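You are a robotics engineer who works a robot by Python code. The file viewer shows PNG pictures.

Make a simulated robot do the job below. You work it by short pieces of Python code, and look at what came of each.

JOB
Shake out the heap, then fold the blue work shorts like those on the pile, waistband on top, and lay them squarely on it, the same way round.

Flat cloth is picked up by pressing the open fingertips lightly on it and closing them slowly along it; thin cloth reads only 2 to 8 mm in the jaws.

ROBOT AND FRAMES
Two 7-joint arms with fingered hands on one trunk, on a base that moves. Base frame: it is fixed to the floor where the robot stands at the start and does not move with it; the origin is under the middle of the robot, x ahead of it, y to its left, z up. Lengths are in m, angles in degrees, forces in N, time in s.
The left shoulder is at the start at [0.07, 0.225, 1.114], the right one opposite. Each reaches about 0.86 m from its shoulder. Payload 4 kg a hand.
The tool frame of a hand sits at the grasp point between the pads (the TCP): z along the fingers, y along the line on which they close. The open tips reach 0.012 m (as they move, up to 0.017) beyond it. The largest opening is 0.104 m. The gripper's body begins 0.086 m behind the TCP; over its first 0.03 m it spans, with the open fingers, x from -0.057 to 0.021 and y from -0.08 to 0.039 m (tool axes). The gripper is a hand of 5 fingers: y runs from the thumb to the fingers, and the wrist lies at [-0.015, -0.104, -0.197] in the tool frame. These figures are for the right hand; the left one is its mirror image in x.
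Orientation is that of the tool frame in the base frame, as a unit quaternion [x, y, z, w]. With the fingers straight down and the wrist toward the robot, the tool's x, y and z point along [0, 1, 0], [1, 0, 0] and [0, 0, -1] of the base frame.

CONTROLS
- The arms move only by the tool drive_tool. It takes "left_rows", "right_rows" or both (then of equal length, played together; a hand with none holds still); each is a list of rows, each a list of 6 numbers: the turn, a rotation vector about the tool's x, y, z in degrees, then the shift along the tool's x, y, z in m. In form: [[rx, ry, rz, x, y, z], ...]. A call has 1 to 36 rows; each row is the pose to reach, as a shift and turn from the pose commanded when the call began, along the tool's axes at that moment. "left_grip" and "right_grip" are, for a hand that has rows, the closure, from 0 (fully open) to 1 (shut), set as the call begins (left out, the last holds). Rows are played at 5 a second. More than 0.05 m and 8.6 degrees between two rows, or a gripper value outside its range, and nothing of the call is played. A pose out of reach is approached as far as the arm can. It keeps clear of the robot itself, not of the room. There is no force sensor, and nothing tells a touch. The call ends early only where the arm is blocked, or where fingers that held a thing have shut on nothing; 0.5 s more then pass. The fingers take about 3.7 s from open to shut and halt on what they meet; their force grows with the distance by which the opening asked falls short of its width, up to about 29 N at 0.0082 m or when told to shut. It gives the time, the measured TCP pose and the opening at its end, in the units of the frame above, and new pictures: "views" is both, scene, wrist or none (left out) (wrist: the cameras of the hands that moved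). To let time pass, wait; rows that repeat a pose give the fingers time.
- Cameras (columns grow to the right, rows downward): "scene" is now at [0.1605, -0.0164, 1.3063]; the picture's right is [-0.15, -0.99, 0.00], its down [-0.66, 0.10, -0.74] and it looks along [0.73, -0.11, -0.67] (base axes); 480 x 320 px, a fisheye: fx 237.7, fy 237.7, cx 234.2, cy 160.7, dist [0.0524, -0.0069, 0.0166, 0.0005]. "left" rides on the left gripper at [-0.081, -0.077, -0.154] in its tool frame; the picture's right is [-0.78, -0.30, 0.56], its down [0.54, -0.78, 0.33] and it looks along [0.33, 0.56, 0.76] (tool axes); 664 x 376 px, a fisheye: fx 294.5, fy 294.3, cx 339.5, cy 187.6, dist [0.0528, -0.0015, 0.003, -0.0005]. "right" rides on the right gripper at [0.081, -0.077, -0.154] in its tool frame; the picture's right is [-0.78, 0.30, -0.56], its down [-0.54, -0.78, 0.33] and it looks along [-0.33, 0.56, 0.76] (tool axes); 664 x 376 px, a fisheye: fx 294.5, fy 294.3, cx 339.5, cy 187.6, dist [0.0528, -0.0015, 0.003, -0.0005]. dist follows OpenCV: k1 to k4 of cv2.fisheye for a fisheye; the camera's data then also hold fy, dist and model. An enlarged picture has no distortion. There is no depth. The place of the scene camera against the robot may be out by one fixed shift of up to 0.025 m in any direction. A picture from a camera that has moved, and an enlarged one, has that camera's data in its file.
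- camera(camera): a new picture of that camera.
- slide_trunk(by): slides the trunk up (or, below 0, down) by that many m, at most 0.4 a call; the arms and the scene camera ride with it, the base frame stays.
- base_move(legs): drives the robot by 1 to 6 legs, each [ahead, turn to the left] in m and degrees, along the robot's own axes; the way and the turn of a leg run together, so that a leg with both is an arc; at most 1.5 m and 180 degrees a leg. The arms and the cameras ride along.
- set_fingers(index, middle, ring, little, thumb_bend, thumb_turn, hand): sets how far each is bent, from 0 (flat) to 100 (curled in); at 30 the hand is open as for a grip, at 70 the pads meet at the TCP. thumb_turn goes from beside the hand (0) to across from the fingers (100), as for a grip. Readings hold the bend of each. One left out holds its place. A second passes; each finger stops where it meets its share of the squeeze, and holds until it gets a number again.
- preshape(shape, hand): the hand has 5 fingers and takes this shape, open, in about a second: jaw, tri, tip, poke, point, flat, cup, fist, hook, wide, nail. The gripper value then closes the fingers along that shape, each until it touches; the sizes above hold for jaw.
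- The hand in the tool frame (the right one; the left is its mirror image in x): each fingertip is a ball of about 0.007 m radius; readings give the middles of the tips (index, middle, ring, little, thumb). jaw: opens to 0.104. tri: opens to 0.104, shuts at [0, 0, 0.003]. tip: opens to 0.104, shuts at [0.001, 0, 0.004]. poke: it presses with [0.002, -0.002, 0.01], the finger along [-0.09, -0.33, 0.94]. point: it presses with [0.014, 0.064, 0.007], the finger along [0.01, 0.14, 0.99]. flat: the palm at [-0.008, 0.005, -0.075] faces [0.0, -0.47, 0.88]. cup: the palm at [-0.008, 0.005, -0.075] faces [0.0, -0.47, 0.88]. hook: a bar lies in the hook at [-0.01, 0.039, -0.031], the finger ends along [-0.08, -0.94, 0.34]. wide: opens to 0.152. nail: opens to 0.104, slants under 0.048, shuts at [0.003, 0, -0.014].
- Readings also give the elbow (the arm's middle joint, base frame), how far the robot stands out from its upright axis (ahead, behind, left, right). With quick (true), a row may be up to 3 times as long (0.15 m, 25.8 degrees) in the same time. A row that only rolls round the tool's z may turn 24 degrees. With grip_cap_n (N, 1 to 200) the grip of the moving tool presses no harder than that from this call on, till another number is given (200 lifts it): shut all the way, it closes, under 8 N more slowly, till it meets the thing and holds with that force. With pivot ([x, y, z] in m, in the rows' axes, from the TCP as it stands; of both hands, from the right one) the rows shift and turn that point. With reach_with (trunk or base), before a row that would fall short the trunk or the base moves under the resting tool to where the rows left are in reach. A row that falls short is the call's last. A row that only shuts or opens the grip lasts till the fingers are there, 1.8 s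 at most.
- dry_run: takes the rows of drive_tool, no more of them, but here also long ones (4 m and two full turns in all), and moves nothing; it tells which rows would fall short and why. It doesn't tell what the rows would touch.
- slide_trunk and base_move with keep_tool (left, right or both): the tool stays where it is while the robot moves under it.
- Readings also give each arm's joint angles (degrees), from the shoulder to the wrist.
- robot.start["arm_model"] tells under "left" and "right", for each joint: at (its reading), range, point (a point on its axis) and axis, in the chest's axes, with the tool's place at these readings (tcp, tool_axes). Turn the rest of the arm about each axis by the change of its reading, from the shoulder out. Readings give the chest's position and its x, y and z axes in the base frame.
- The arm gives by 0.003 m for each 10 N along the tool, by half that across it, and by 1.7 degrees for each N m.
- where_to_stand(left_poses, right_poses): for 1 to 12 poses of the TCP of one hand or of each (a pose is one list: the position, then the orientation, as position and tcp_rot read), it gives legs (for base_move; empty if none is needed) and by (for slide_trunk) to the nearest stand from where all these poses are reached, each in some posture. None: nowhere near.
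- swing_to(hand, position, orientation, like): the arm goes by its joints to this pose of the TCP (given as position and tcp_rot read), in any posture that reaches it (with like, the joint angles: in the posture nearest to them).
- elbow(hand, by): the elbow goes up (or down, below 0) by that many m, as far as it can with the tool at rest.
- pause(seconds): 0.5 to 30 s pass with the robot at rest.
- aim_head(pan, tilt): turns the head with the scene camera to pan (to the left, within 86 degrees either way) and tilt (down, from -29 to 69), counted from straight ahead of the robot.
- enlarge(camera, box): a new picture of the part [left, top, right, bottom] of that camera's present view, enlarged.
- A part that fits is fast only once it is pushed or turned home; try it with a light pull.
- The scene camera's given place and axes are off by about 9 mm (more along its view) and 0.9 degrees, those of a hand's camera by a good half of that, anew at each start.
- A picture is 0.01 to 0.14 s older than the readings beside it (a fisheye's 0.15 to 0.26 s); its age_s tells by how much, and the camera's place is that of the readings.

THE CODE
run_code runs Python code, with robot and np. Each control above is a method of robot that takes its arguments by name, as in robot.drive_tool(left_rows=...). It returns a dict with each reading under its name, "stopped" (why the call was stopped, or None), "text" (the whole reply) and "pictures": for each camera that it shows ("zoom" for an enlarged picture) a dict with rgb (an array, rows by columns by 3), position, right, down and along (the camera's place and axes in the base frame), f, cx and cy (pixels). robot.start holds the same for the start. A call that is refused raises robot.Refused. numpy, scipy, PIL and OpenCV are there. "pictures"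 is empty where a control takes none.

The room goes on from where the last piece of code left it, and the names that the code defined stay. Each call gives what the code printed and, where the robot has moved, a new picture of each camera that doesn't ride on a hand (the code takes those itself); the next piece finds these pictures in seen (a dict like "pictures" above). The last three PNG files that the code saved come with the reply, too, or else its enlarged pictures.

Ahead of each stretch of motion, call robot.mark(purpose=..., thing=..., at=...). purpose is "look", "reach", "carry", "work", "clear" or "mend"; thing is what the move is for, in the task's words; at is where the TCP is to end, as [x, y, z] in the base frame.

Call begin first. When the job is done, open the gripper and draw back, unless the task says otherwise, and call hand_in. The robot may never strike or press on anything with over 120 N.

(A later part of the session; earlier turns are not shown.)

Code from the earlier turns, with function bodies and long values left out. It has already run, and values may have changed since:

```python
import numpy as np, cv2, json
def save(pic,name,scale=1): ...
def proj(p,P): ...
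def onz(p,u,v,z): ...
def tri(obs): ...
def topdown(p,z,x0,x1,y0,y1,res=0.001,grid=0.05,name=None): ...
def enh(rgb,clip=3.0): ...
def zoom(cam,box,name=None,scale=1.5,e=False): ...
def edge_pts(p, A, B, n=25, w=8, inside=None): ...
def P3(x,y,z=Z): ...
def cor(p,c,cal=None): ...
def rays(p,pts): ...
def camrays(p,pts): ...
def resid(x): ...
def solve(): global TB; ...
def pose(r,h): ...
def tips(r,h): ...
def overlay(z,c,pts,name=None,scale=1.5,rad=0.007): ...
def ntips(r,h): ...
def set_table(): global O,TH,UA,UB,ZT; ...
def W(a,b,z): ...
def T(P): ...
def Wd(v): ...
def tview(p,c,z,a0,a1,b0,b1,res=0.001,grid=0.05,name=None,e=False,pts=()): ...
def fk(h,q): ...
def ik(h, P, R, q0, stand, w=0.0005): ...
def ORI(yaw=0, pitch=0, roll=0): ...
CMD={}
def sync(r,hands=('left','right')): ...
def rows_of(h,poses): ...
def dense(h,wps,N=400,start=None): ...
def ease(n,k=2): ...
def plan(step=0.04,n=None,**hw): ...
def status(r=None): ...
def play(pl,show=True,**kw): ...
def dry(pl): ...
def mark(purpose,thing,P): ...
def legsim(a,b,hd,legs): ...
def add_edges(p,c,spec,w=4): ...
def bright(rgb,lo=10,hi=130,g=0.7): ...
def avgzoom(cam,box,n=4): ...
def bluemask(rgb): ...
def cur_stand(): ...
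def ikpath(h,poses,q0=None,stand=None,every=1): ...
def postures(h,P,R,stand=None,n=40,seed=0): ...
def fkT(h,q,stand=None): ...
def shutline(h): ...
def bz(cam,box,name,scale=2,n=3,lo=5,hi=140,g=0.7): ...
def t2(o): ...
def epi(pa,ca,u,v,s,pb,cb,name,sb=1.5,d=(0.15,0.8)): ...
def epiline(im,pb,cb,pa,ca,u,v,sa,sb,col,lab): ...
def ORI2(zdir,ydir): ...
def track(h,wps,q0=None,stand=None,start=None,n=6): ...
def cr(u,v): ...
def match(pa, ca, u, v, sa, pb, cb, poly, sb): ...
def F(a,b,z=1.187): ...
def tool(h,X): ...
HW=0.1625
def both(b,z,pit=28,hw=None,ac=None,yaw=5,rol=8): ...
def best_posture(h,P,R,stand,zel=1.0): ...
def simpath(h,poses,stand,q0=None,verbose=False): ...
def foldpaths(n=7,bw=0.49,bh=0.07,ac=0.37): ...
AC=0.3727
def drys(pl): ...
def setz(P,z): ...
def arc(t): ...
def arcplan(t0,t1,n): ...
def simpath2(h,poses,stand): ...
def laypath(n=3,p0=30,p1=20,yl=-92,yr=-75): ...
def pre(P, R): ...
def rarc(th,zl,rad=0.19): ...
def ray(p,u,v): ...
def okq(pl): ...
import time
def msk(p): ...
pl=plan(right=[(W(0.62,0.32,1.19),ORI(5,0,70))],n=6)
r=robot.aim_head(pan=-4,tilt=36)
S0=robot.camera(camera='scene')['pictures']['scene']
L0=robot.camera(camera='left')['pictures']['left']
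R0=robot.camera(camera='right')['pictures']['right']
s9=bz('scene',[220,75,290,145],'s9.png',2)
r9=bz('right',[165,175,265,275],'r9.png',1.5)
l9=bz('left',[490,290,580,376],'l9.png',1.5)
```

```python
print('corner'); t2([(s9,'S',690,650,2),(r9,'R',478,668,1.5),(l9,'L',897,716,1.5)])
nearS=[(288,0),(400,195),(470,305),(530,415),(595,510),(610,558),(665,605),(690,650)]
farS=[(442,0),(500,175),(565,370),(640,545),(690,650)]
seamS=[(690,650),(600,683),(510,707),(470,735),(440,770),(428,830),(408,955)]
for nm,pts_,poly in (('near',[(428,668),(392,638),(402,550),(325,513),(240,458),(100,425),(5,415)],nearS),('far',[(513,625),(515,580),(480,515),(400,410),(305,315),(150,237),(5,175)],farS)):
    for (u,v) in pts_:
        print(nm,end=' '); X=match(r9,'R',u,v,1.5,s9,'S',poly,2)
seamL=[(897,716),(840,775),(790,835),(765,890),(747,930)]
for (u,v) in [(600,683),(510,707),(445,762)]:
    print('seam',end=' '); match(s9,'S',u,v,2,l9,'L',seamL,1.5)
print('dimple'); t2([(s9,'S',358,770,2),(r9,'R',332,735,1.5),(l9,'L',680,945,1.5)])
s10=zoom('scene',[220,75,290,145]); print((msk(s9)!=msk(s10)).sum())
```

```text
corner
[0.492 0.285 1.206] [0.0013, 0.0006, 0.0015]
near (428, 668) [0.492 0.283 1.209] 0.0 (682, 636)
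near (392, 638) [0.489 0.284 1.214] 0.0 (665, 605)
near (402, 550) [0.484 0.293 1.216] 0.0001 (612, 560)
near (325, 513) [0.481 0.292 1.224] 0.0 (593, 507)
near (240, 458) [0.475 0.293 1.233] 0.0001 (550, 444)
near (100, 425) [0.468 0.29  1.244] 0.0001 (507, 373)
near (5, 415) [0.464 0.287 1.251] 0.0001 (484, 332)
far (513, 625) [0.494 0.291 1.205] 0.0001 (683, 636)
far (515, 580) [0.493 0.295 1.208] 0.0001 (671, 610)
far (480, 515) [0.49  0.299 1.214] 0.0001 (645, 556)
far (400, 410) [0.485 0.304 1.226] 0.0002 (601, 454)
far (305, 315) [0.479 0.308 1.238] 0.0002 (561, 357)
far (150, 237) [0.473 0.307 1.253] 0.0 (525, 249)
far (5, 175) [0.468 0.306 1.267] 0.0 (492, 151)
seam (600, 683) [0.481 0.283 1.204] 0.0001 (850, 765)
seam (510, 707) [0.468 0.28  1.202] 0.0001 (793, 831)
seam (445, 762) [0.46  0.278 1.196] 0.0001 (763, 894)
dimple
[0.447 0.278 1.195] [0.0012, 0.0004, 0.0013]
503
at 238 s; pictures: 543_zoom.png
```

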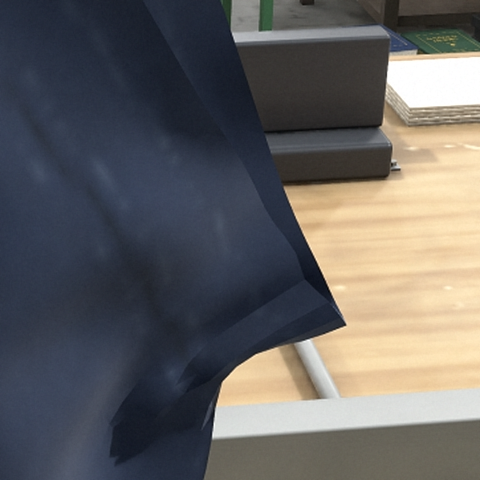

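```python
G=W(0.465,0.294,1.220); RG=ORI(9,0,66)
pre_=G-RG.apply([0,0,0.06])
print(T(pre_))
pl=plan(right=[(pre_,RG),(G,RG)],n=10)
print(okq(pl))
mark('reach','other waist corner of the blue work shorts',G)
r=play(pl,show=False); status(r)
R1=robot.camera(camera='right')['pictures']['right']
c=proj(cor(R1,'R'),G); print(c)
r10=bz('right',[int(c[0]-100),int(c[1]-110),int(c[0]+100),int(c[1]+90)],'r10.png',1.5)
s10=bz('scene',[220,65,310,145],'s10.png',2)
```

```text
[0.51913789 0.3025746  1.2444042 ]
OK
left T [0.3585 0.309  1.4911] err [-0.0015 -0.001   0.0011] 0.1 open 0.0 q [131.9, 24.0, -72.0, 84.1, 68.9, -82.4, 55.6] elb [0.05 0.07 1.41]
right T [0.4637 0.293  1.2208] err [-0.0013 -0.001   0.0008] 0.1 open 0.057 q [92.7, 56.9, -77.6, 106.9, 114.8, -34.3, 55.5] elb [0.88 0.   1.21]
t 239.9 base [ 0.377 -0.243] -2.4 chest z 1.1989 stopped None
[337.39405146 232.35258003]
at 241 s; pictures: scene, r10.png, s10.png
```

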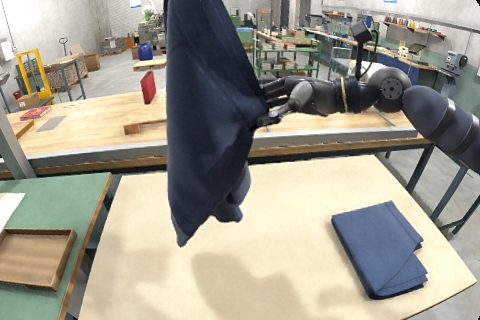

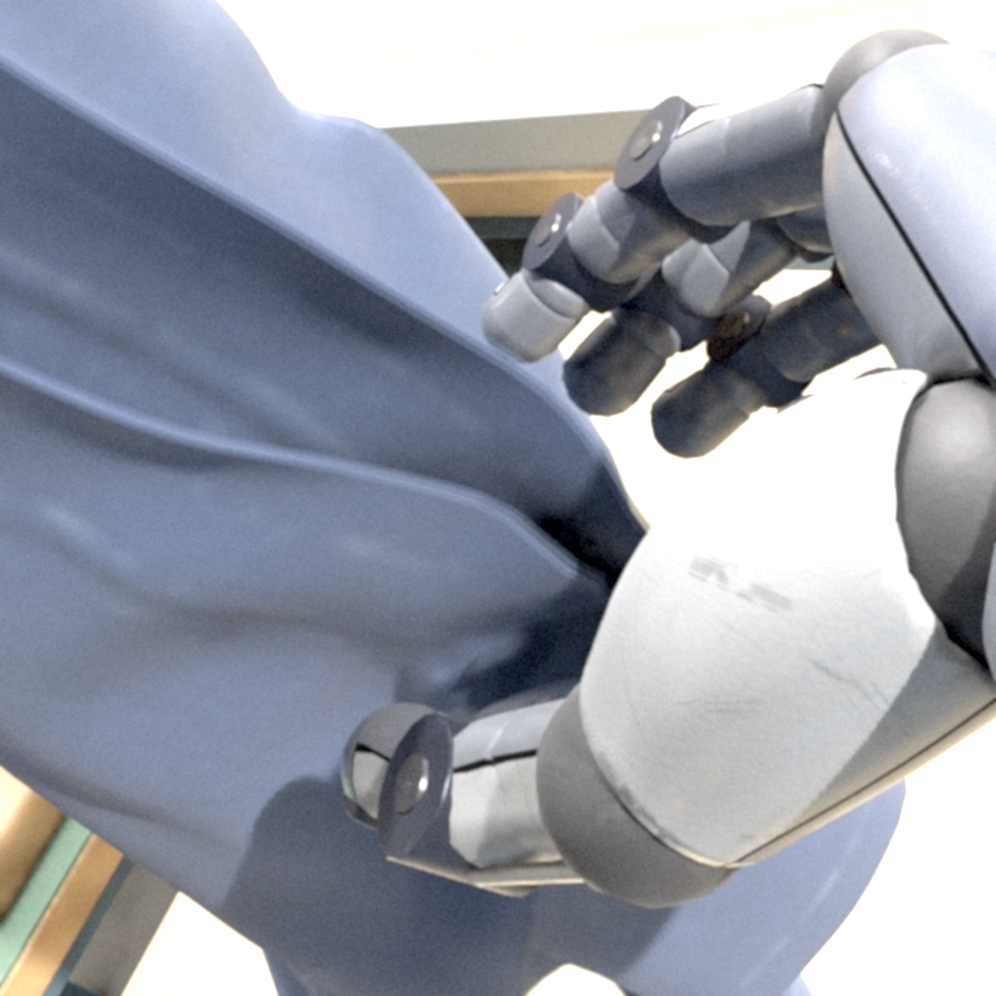

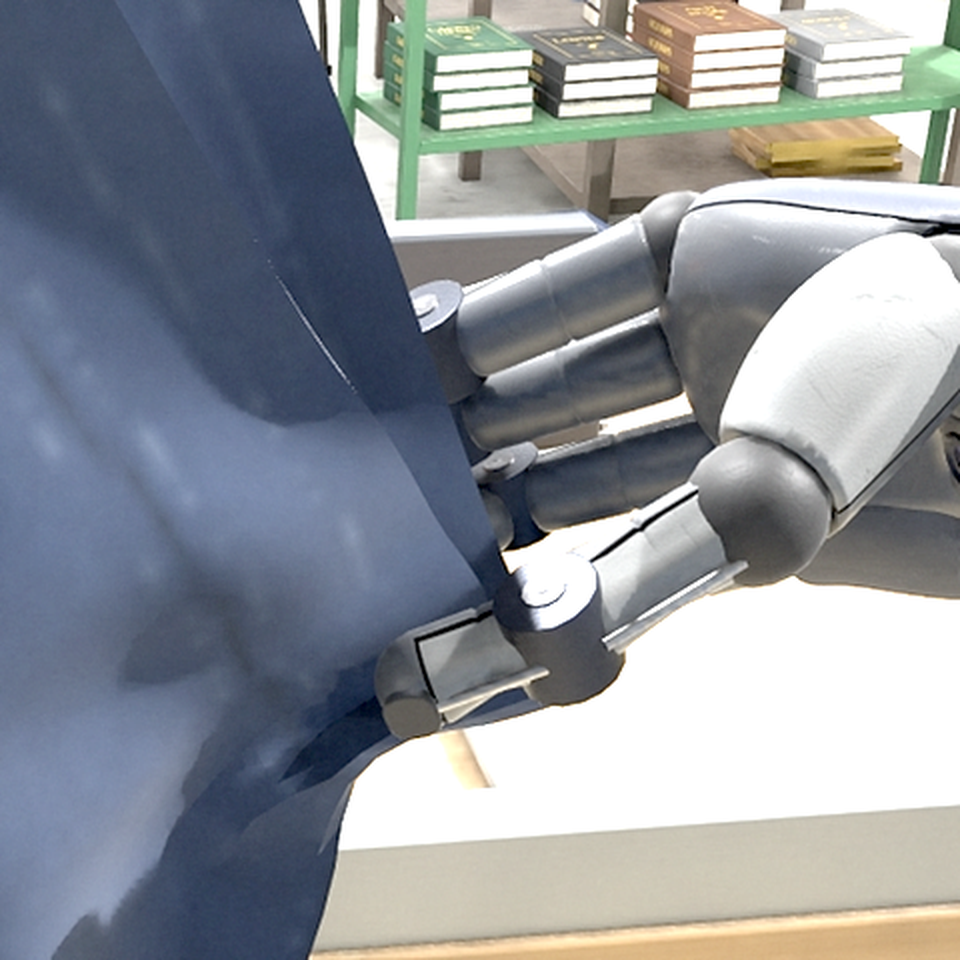

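```python
time.sleep(3)
r10=bz('right',[int(c[0]-100),int(c[1]-110),int(c[0]+100),int(c[1]+90)],'r10.png',1.5)
s10=bz('scene',[220,65,310,145],'s10.png',2)
overlay(s10,'S',[G,G+RG.apply([0,0,-0.021]),G+RG.apply([-0.026,0,0]),G+RG.apply([-0.026,0,-0.021])],'o.png',2,0.002)
```

```text
at 241 s; pictures: r10.png, s10.png, o.png
```

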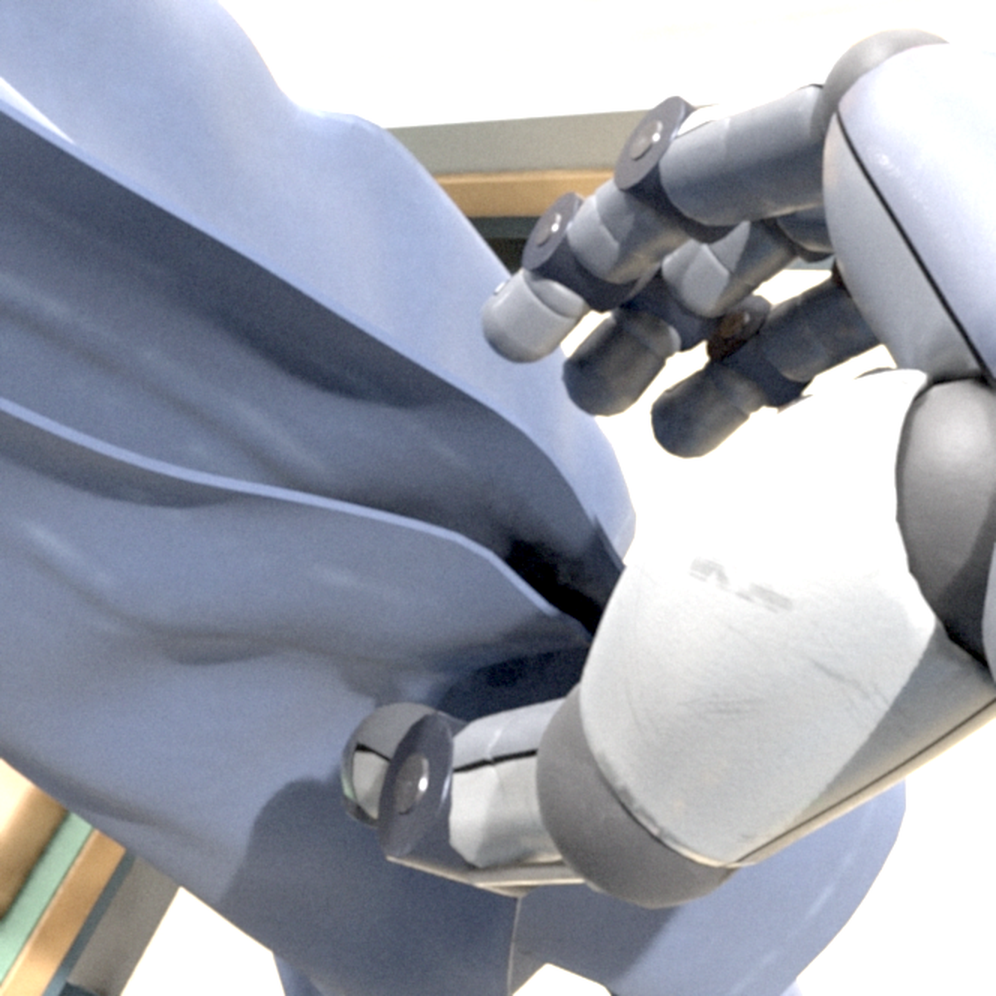

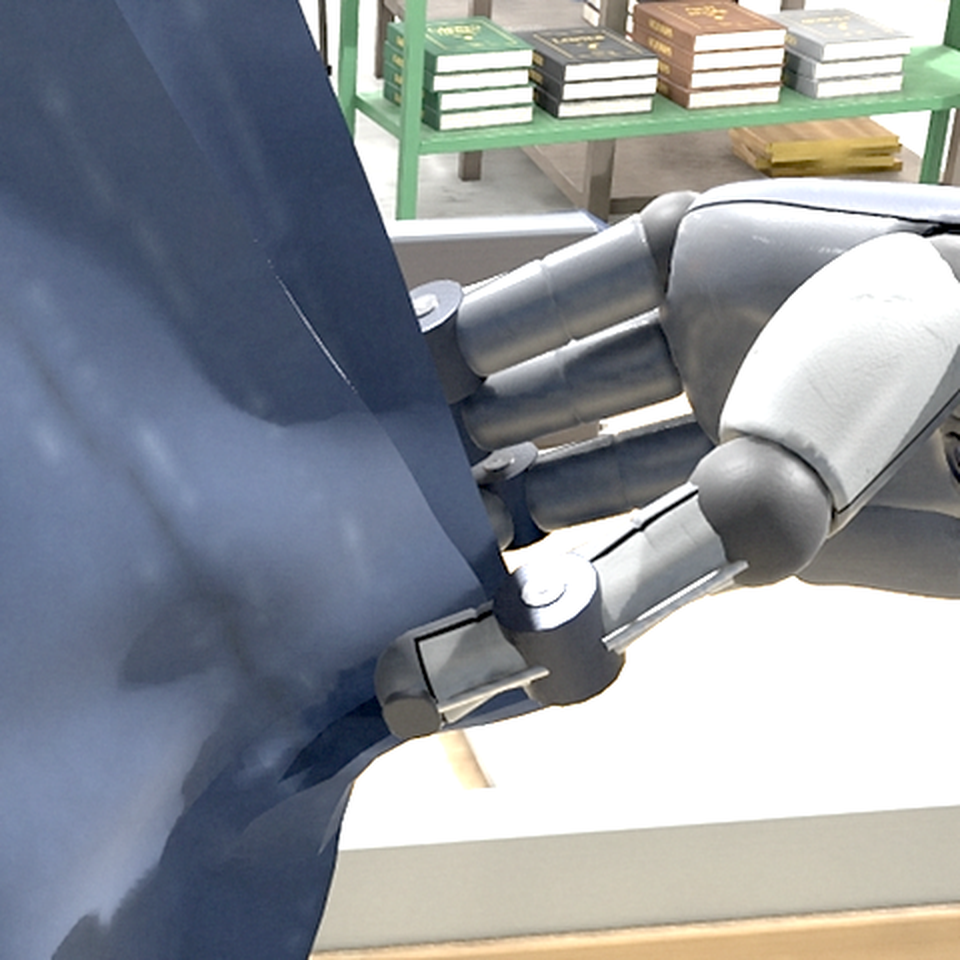

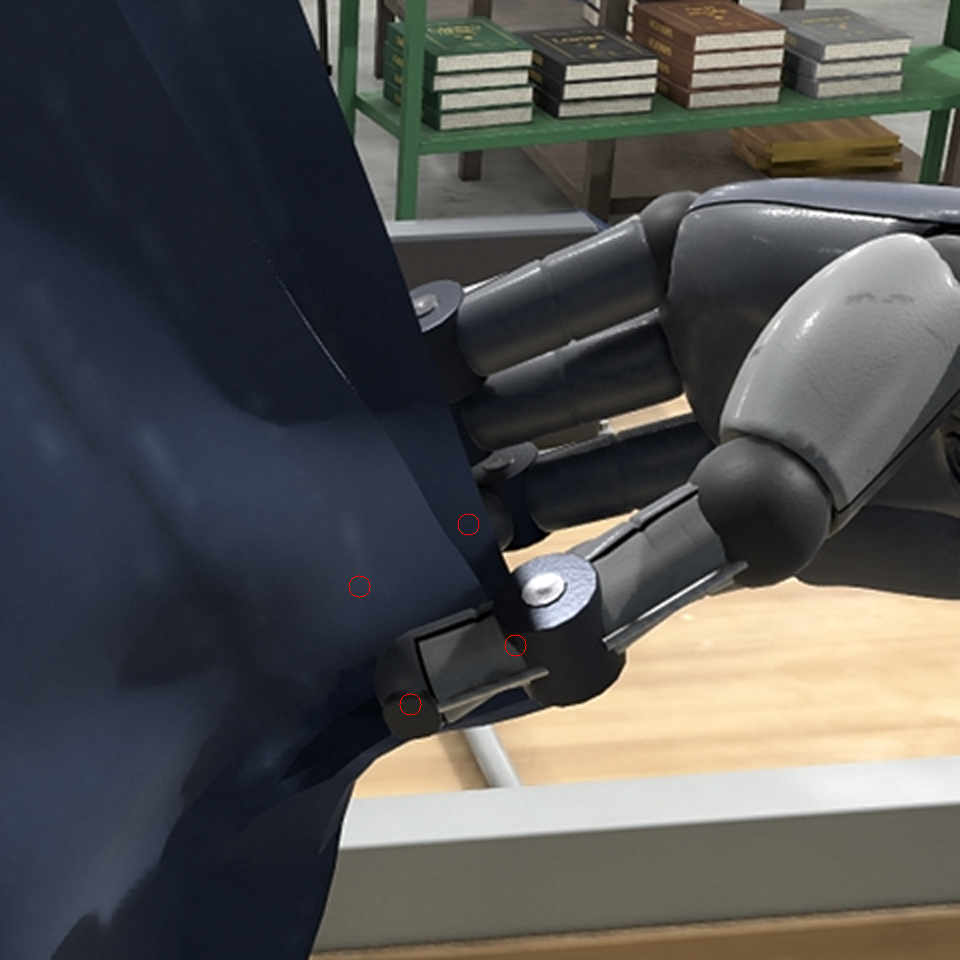

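```python
P0,R0_=CMD['right']
pl=plan(right=[(P0+R0_.apply([0,-0.002,0.002]),R0_)],n=10)
r=play(pl,show=False,right_grip=1.0); status(r)
r11=bz('right',[int(c[0]-100),int(c[1]-110),int(c[0]+100),int(c[1]+90)],'r11.png',1.5)
s11=bz('scene',[220,65,310,145],'s11.png',2)
print(AC,HW); 
AC=0.39
bb=both(0.25,1.38); print(type(bb), bb)
```

```text
left T [0.3586 0.3089 1.4911] err [-0.0014 -0.0011  0.0011] 0.1 open 0.0 q [131.9, 24.0, -72.0, 84.1, 68.9, -82.4, 55.6] elb [0.05 0.07 1.41]
right T [0.4629 0.2913 1.2201] err [-0.0006 -0.0004  0.0009] 0.1 open 0.0 q [92.8, 57.0, -77.7, 107.3, 114.4, -34.1, 56.0] elb [0.88 0.   1.21]
t 245.8 base [ 0.377 -0.243] -2.4 chest z 1.1989 stopped None
0.3727 0.1625
<class 'tuple'> ((array([0.70053457, 0.01632518, 1.38      ]), Rotation.from_matrix(array([[-0.2729052 ,  0.83108054,  0.48459043],
                            [ 0.95416069,  0.29816369,  0.02599593],
                            [-0.12288255,  0.46947156, -0.87435481]]))), (array([ 0.83652828, -0.27885394,  1.38      ]), Rotation.from_matrix(array([[-0.54791538,  0.76667898,  0.33465217],
                            [ 0.82745913,  0.43794953,  0.35144216],
                            [ 0.12288255,  0.46947156, -0.87435481]]))))
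at 246 s; pictures: scene, r11.png, s11.png
```

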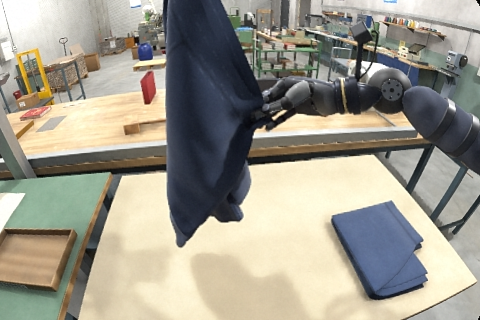

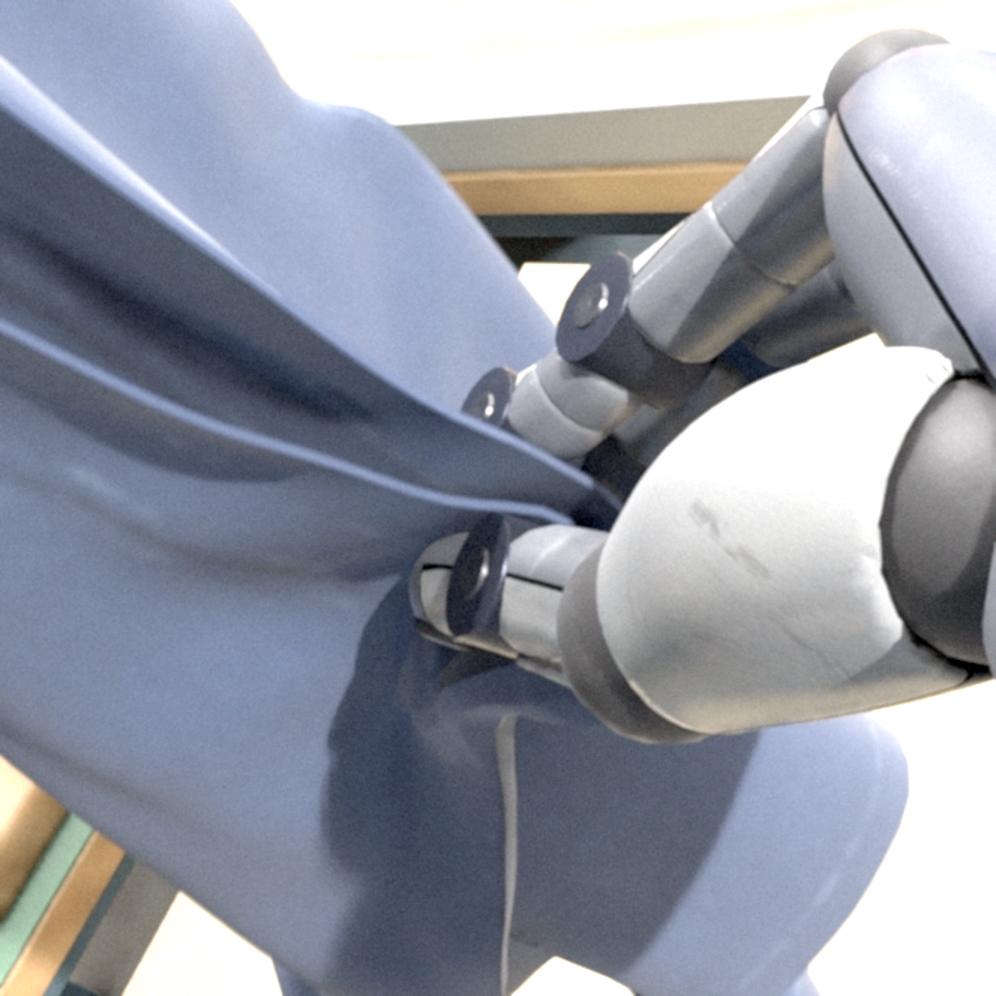

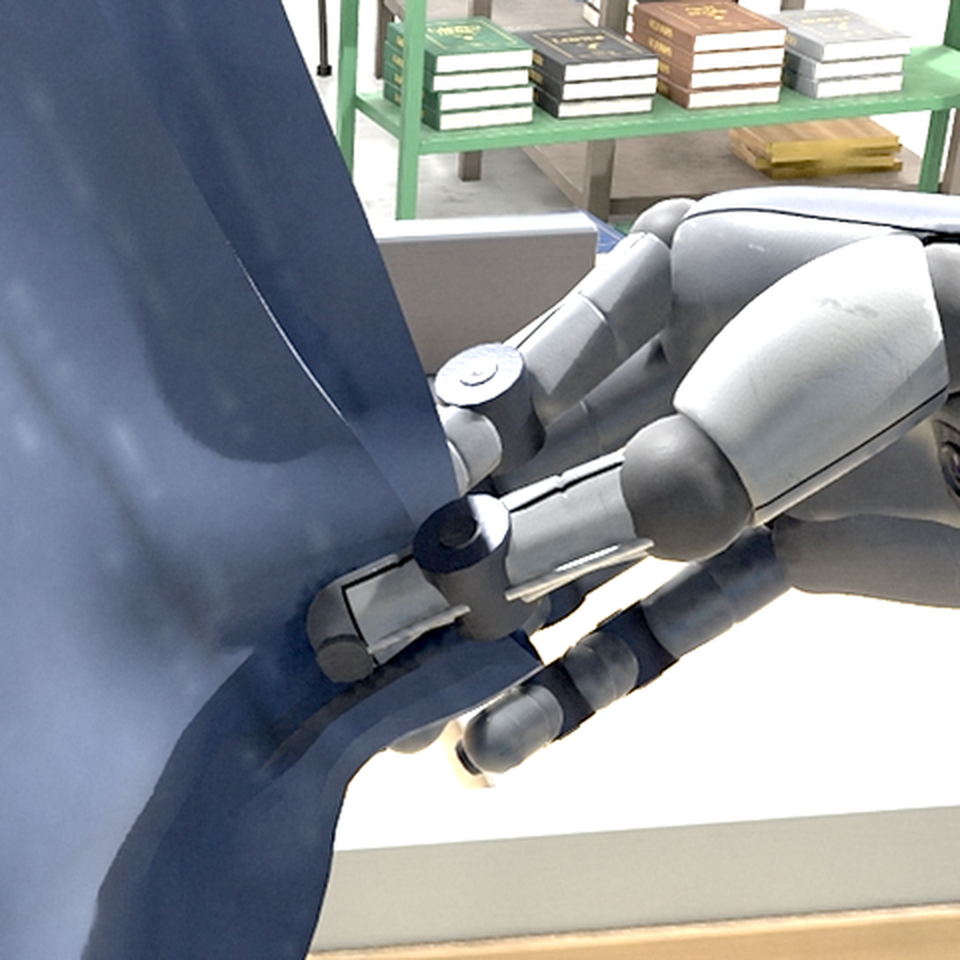

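```python
AC=0.375
Lb,Rb=both(0.25,1.38,hw=0.156)
Lm=(W(0.275,0.285,1.45),ORI(-7,31,-6)); Rm=(W(0.52,0.27,1.29),ORI(7,14,36))
print(np.linalg.norm(Lm[0]-Rm[0]))
pl=plan(left=[Lm,Lb],right=[Rm,Rb],n=14)
print(okq(pl))
mark('work','waistband of the blue work shorts',Rb[0])
r=play(pl,show=False); status(r)
time.sleep(3)
S0=robot.camera(camera='scene')['pictures']['scene']; L0=robot.camera(camera='left')['pictures']['left']; R0=robot.camera(camera='right')['pictures']['right']
save(S0,'s0.png',2); save(L0,'l0.png',1.5); save(R0,'r0.png',1.5)
```

```text
0.29300170647967216
OK
left T [0.2181 0.2492 1.3806] err [-0.0009 -0.0008  0.0006] 0.4 open 0.0 q [124.5, 53.0, -67.6, 114.5, 77.0, -87.2, 60.9] elb [-0.09  0.02  1.33]
right T [0.5296 0.2498 1.3804] err [-0.0014 -0.0002  0.0004] 0.3 open 0.0 q [132.3, 49.3, -79.9, 111.3, 80.7, -77.0, 61.9] elb [ 0.85 -0.02  1.36]
t 249.3 base [ 0.377 -0.243] -2.4 chest z 1.1991 stopped None
at 252 s; pictures: scene, s0.png, l0.png, r0.png
```

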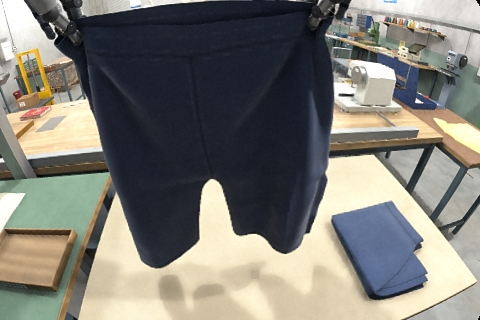

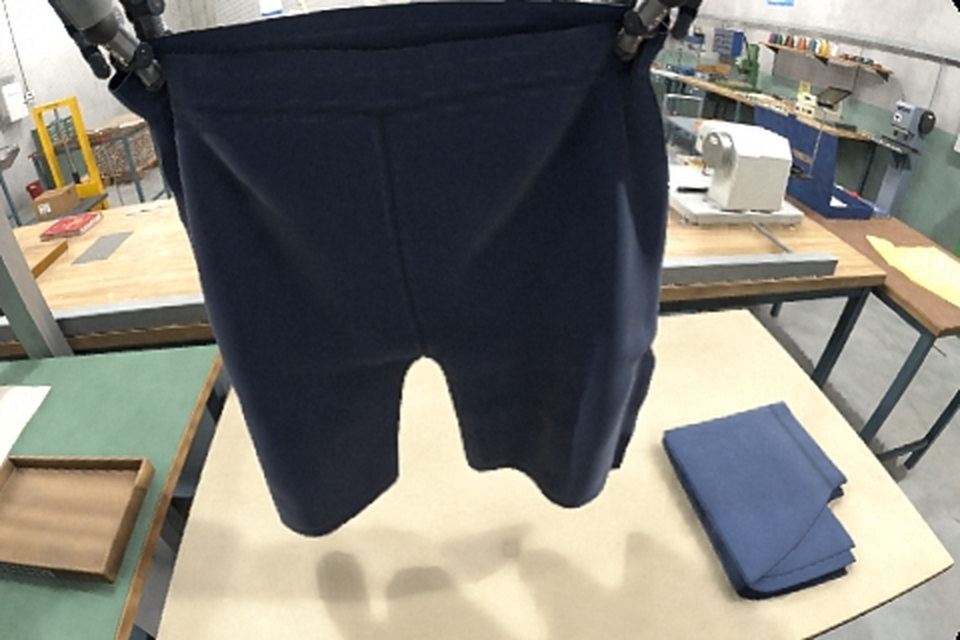

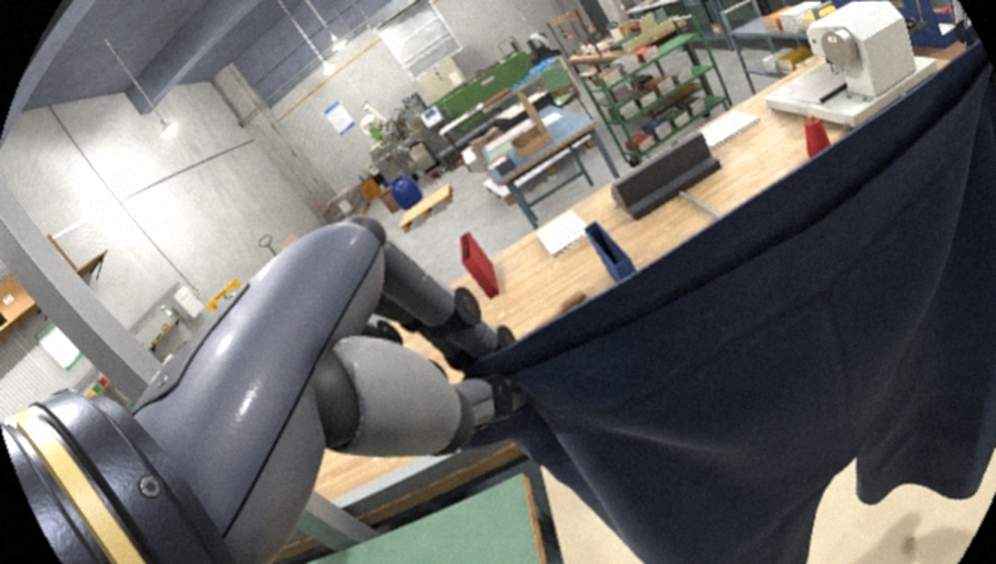

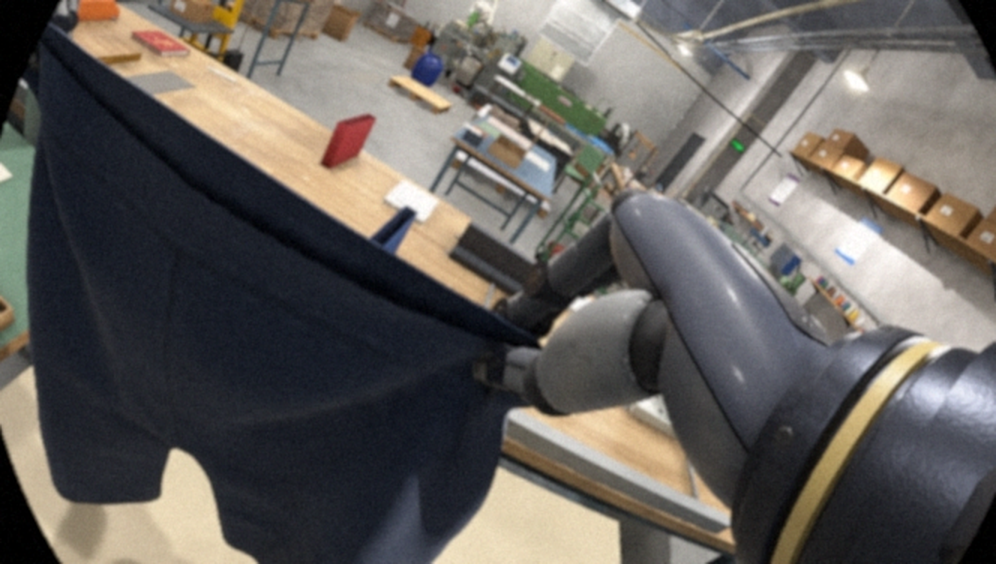

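```python
time.sleep(3)
s12=bz('scene',[70,40,350,290],'s12.png',2,hi=90)
l12=bz('left',[300,200,664,376],'l12.png',1.5,hi=90)
r12=bz('right',[0,200,360,376],'r12.png',1.5,hi=90)
```

```text
at 255 s; pictures: s12.png, l12.png, r12.png
```

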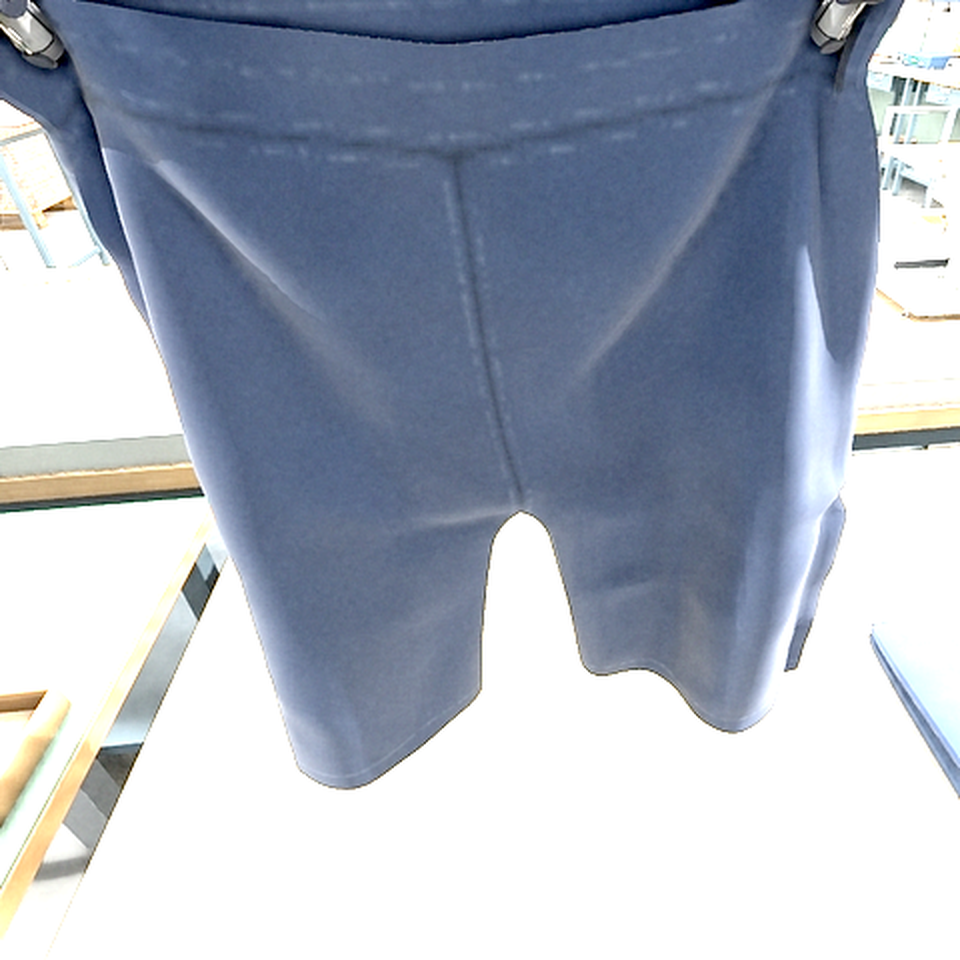

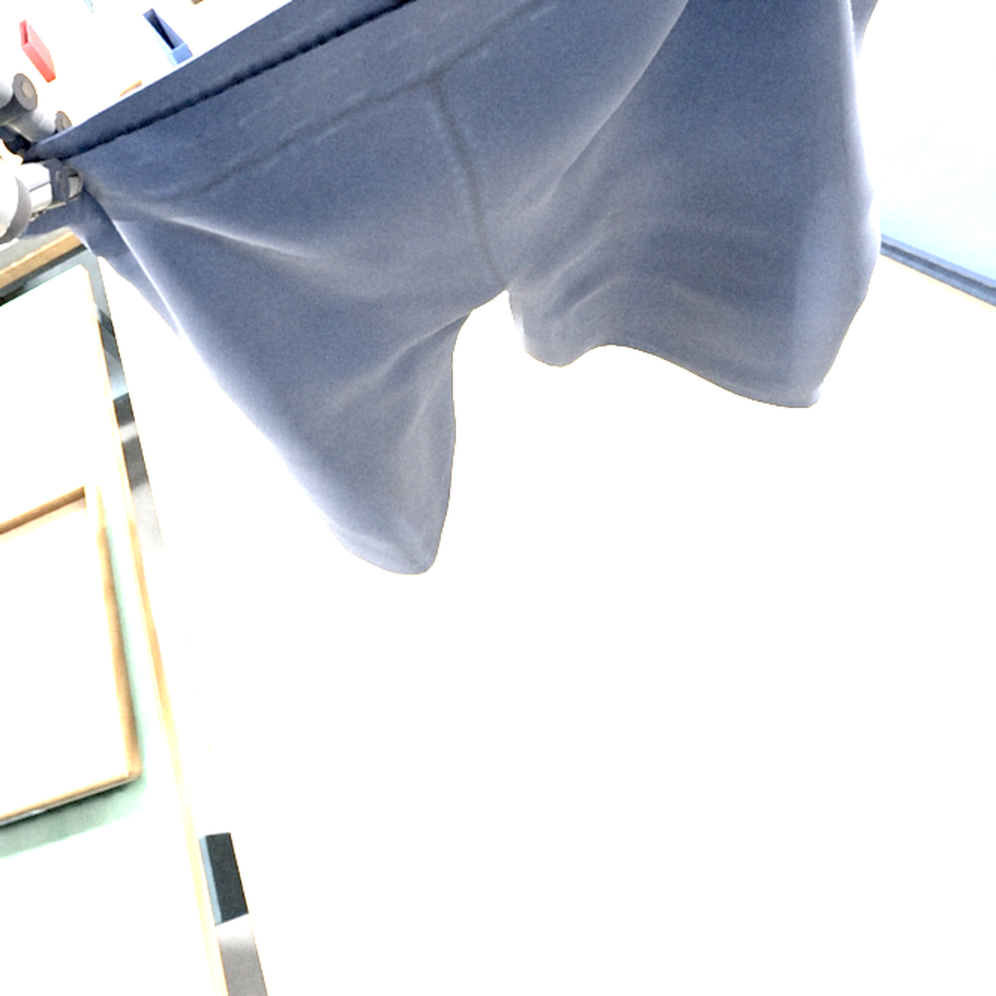

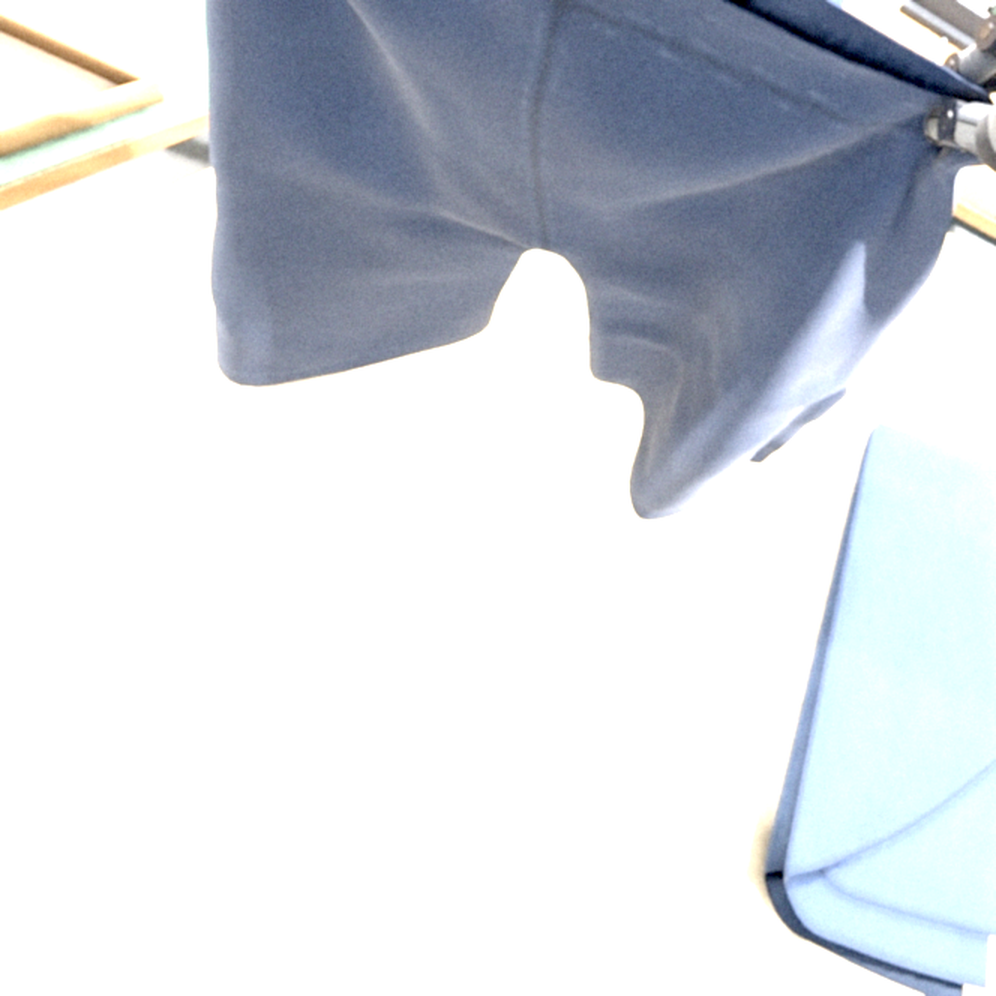

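```python
mark('carry','blue work shorts',W(0.36,-0.095,1.29))
r=robot.base_move(legs=[[-0.33,0]]); sync(r); status(r)
r=robot.slide_trunk(by=-0.085); sync(r); status(r)
S0=robot.camera(camera='scene')['pictures']['scene']; save(S0,'s0.png',2)
```

```text
left T [ 0.2044 -0.0762  1.3798] err [0. 0. 0.] 0.0 open 0.0 q [124.5, 53.0, -67.6, 114.4, 77.0, -87.2, 60.9] elb [-0.11 -0.31  1.33]
right T [ 0.5166 -0.076   1.3798] err [0. 0. 0.] 0.0 open 0.0 q [132.4, 49.2, -79.9, 111.3, 80.6, -77.2, 61.6] elb [ 0.83 -0.35  1.36]
t 257.3 base [ 0.365 -0.567] -2.6 chest z 1.1991 stopped None
left T [ 0.2045 -0.0787  1.2963] err [0. 0. 0.] 0.0 open 0.0 q [124.4, 52.9, -67.6, 114.5, 76.9, -87.2, 60.9] elb [-0.11 -0.31  1.24]
right T [ 0.5155 -0.0789  1.2961] err [0. 0. 0.] 0.0 open 0.0 q [132.3, 49.2, -79.8, 111.5, 80.4, -77.3, 61.8] elb [ 0.83 -0.35  1.27]
t 259.0 base [ 0.365 -0.567] -2.6 chest z 1.1148 stopped None
at 259 s; pictures: scene, s0.png
```

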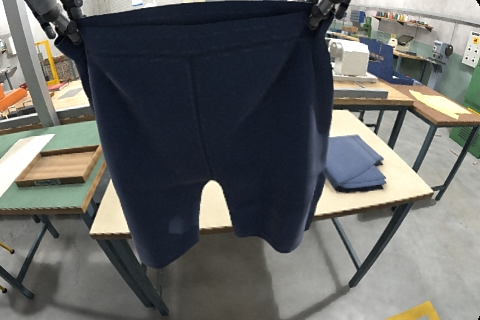

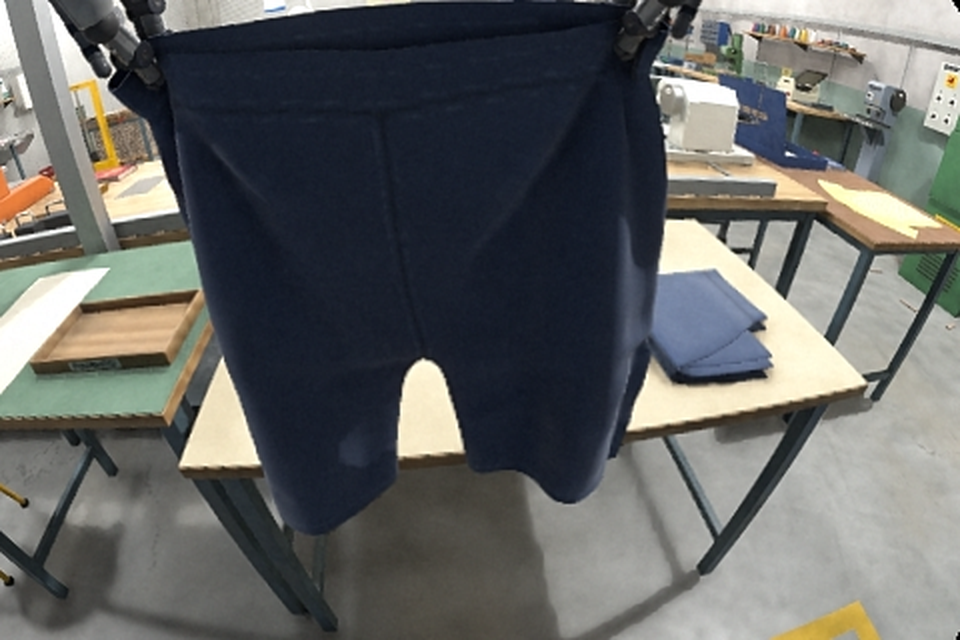

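```python
AC=0.36; HW=0.1585
wp=[both(-0.10,1.265,23),both(-0.10,1.17,18),both(-0.075,1.07,14),both(0.03,0.97,12)]
pl=plan(left=[w[0] for w in wp],right=[w[1] for w in wp],n=18)
print(okq(pl))
mark('work','blue work shorts',wp[-1][1][0])
r=play(pl,show=False); status(r)
S0=robot.camera(camera='scene')['pictures']['scene']; L0=robot.camera(camera='left')['pictures']['left']; R0=robot.camera(camera='right')['pictures']['right']
s13=bz('scene',[110,110,370,320],'s13.png',2,hi=110)
save(L0,'l0.png',1.5); save(R0,'r0.png',1.5)
```

```text
OK
left T [0.2015 0.0291 0.9686] err [-0.     -0.0009 -0.0014] 0.3 open 0.0 q [90.8, 55.9, -87.0, 114.5, 52.2, -61.3, 67.2] elb [-0.11 -0.28  1.12]
right T [0.5178 0.0296 0.9688] err [-0.0007 -0.0004 -0.0012] 0.2 open 0.0 q [100.5, 47.6, -99.2, 109.9, 54.5, -54.8, 70.8] elb [ 0.83 -0.28  1.16]
t 266.7 base [ 0.365 -0.567] -2.6 chest z 1.1146 stopped None
at 267 s; pictures: scene, s13.png, l0.png, r0.png
```

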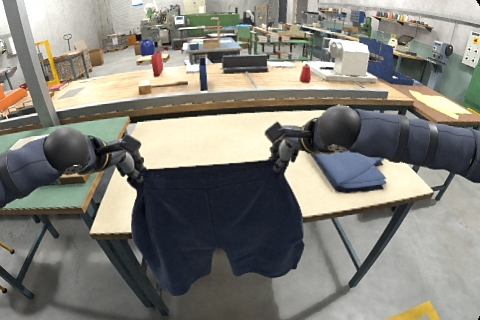

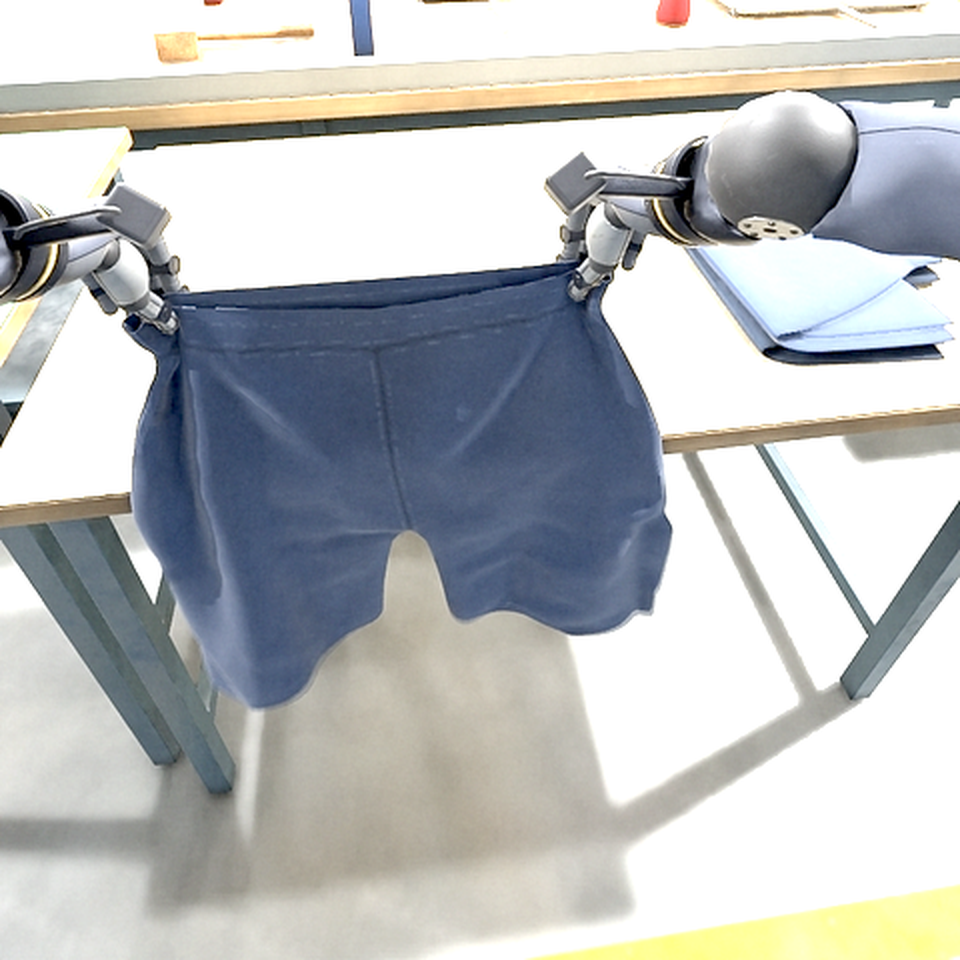

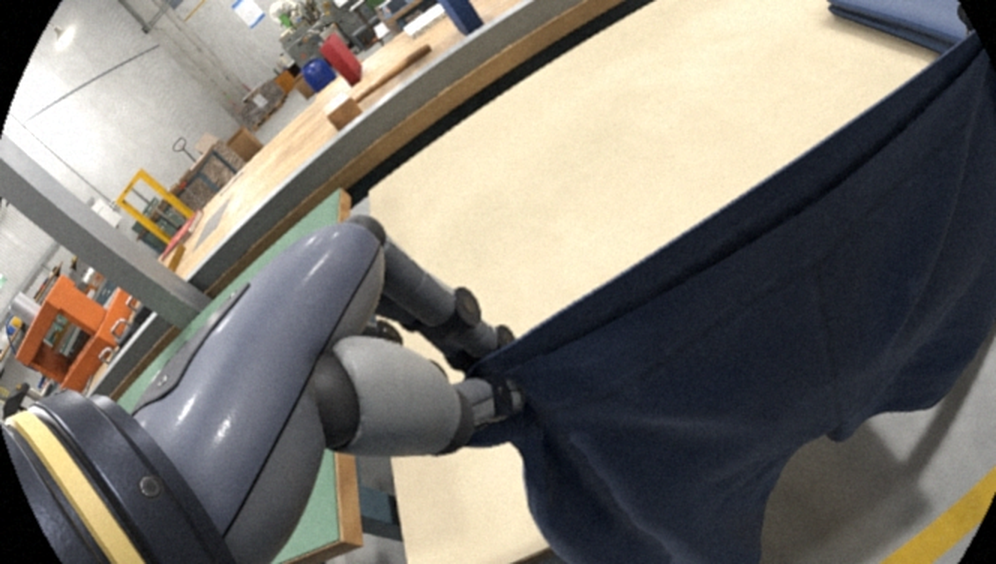

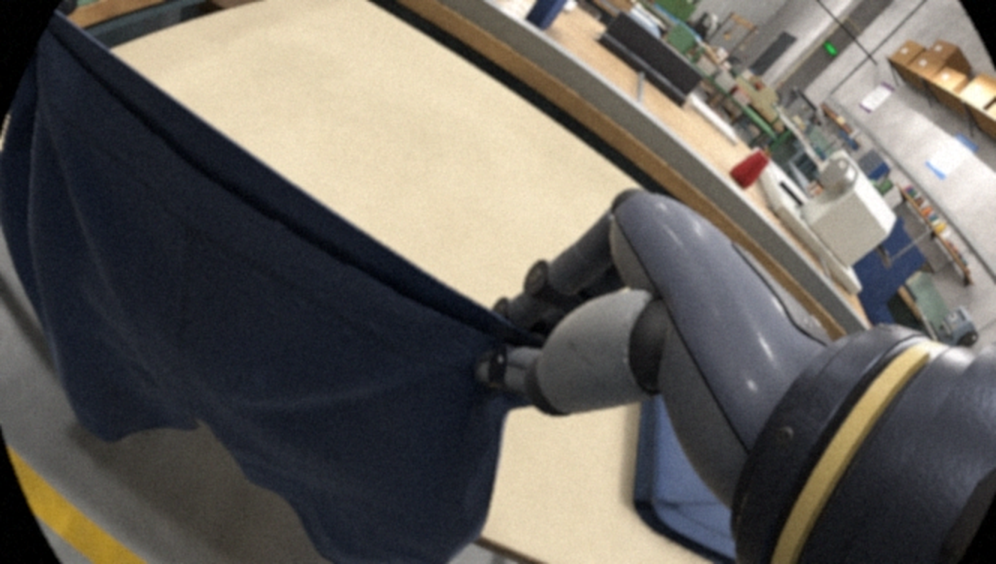

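```python
wp=[both(0.16,0.90,12)]
pl=plan(left=[w[0] for w in wp],right=[w[1] for w in wp],n=7)
print(okq(pl))
mark('work','blue work shorts',W(0.53,0.48,0.90))
r=play(pl,show=False); status(r)
s13=bz('scene',[110,90,370,300],'s13.png',2,hi=110)
r=robot.base_move(legs=[[0.318,0]]); sync(r); status(r)
r=robot.aim_head(pan=-4,tilt=48)
S0=robot.camera(camera='scene')['pictures']['scene']; save(S0,'s0.png',2)
zz=zoom('scene',[70,40,400,310])
tview(zz,'S',0.803,0.0,0.8,-0.05,0.65,res=0.001,name='tv.png')
```

```text
OK
left T [0.2021 0.158  0.8978] err [ 0.0006 -0.002  -0.0022] 0.4 open 0.0 q [84.3, 40.7, -89.6, 81.3, 54.4, -45.1, 54.1] elb [-0.05 -0.22  1.09]
right T [0.5177 0.1595 0.8993] err [-0.0008 -0.0005 -0.0007] 0.3 open 0.0 q [91.2, 31.6, -100.7, 75.0, 60.7, -39.0, 55.3] elb [ 0.76 -0.22  1.12]
t 272.7 base [ 0.365 -0.567] -2.6 chest z 1.1142 stopped None
left T [0.2171 0.4699 0.8994] err [0. 0. 0.] 0.0 open 0.0 q [84.3, 40.7, -89.6, 81.1, 54.6, -45.1, 54.0] elb [-0.04  0.09  1.09]
right T [0.5326 0.4705 0.9005] err [0. 0. 0.] 0.0 open 0.0 q [91.1, 31.6, -100.7, 75.0, 60.3, -38.9, 55.6] elb [0.77 0.09 1.12]
t 275.5 base [ 0.374 -0.257] -2.3 chest z 1.1143 stopped None
at 277 s; pictures: scene, s13.png, s0.png, tv.png
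```

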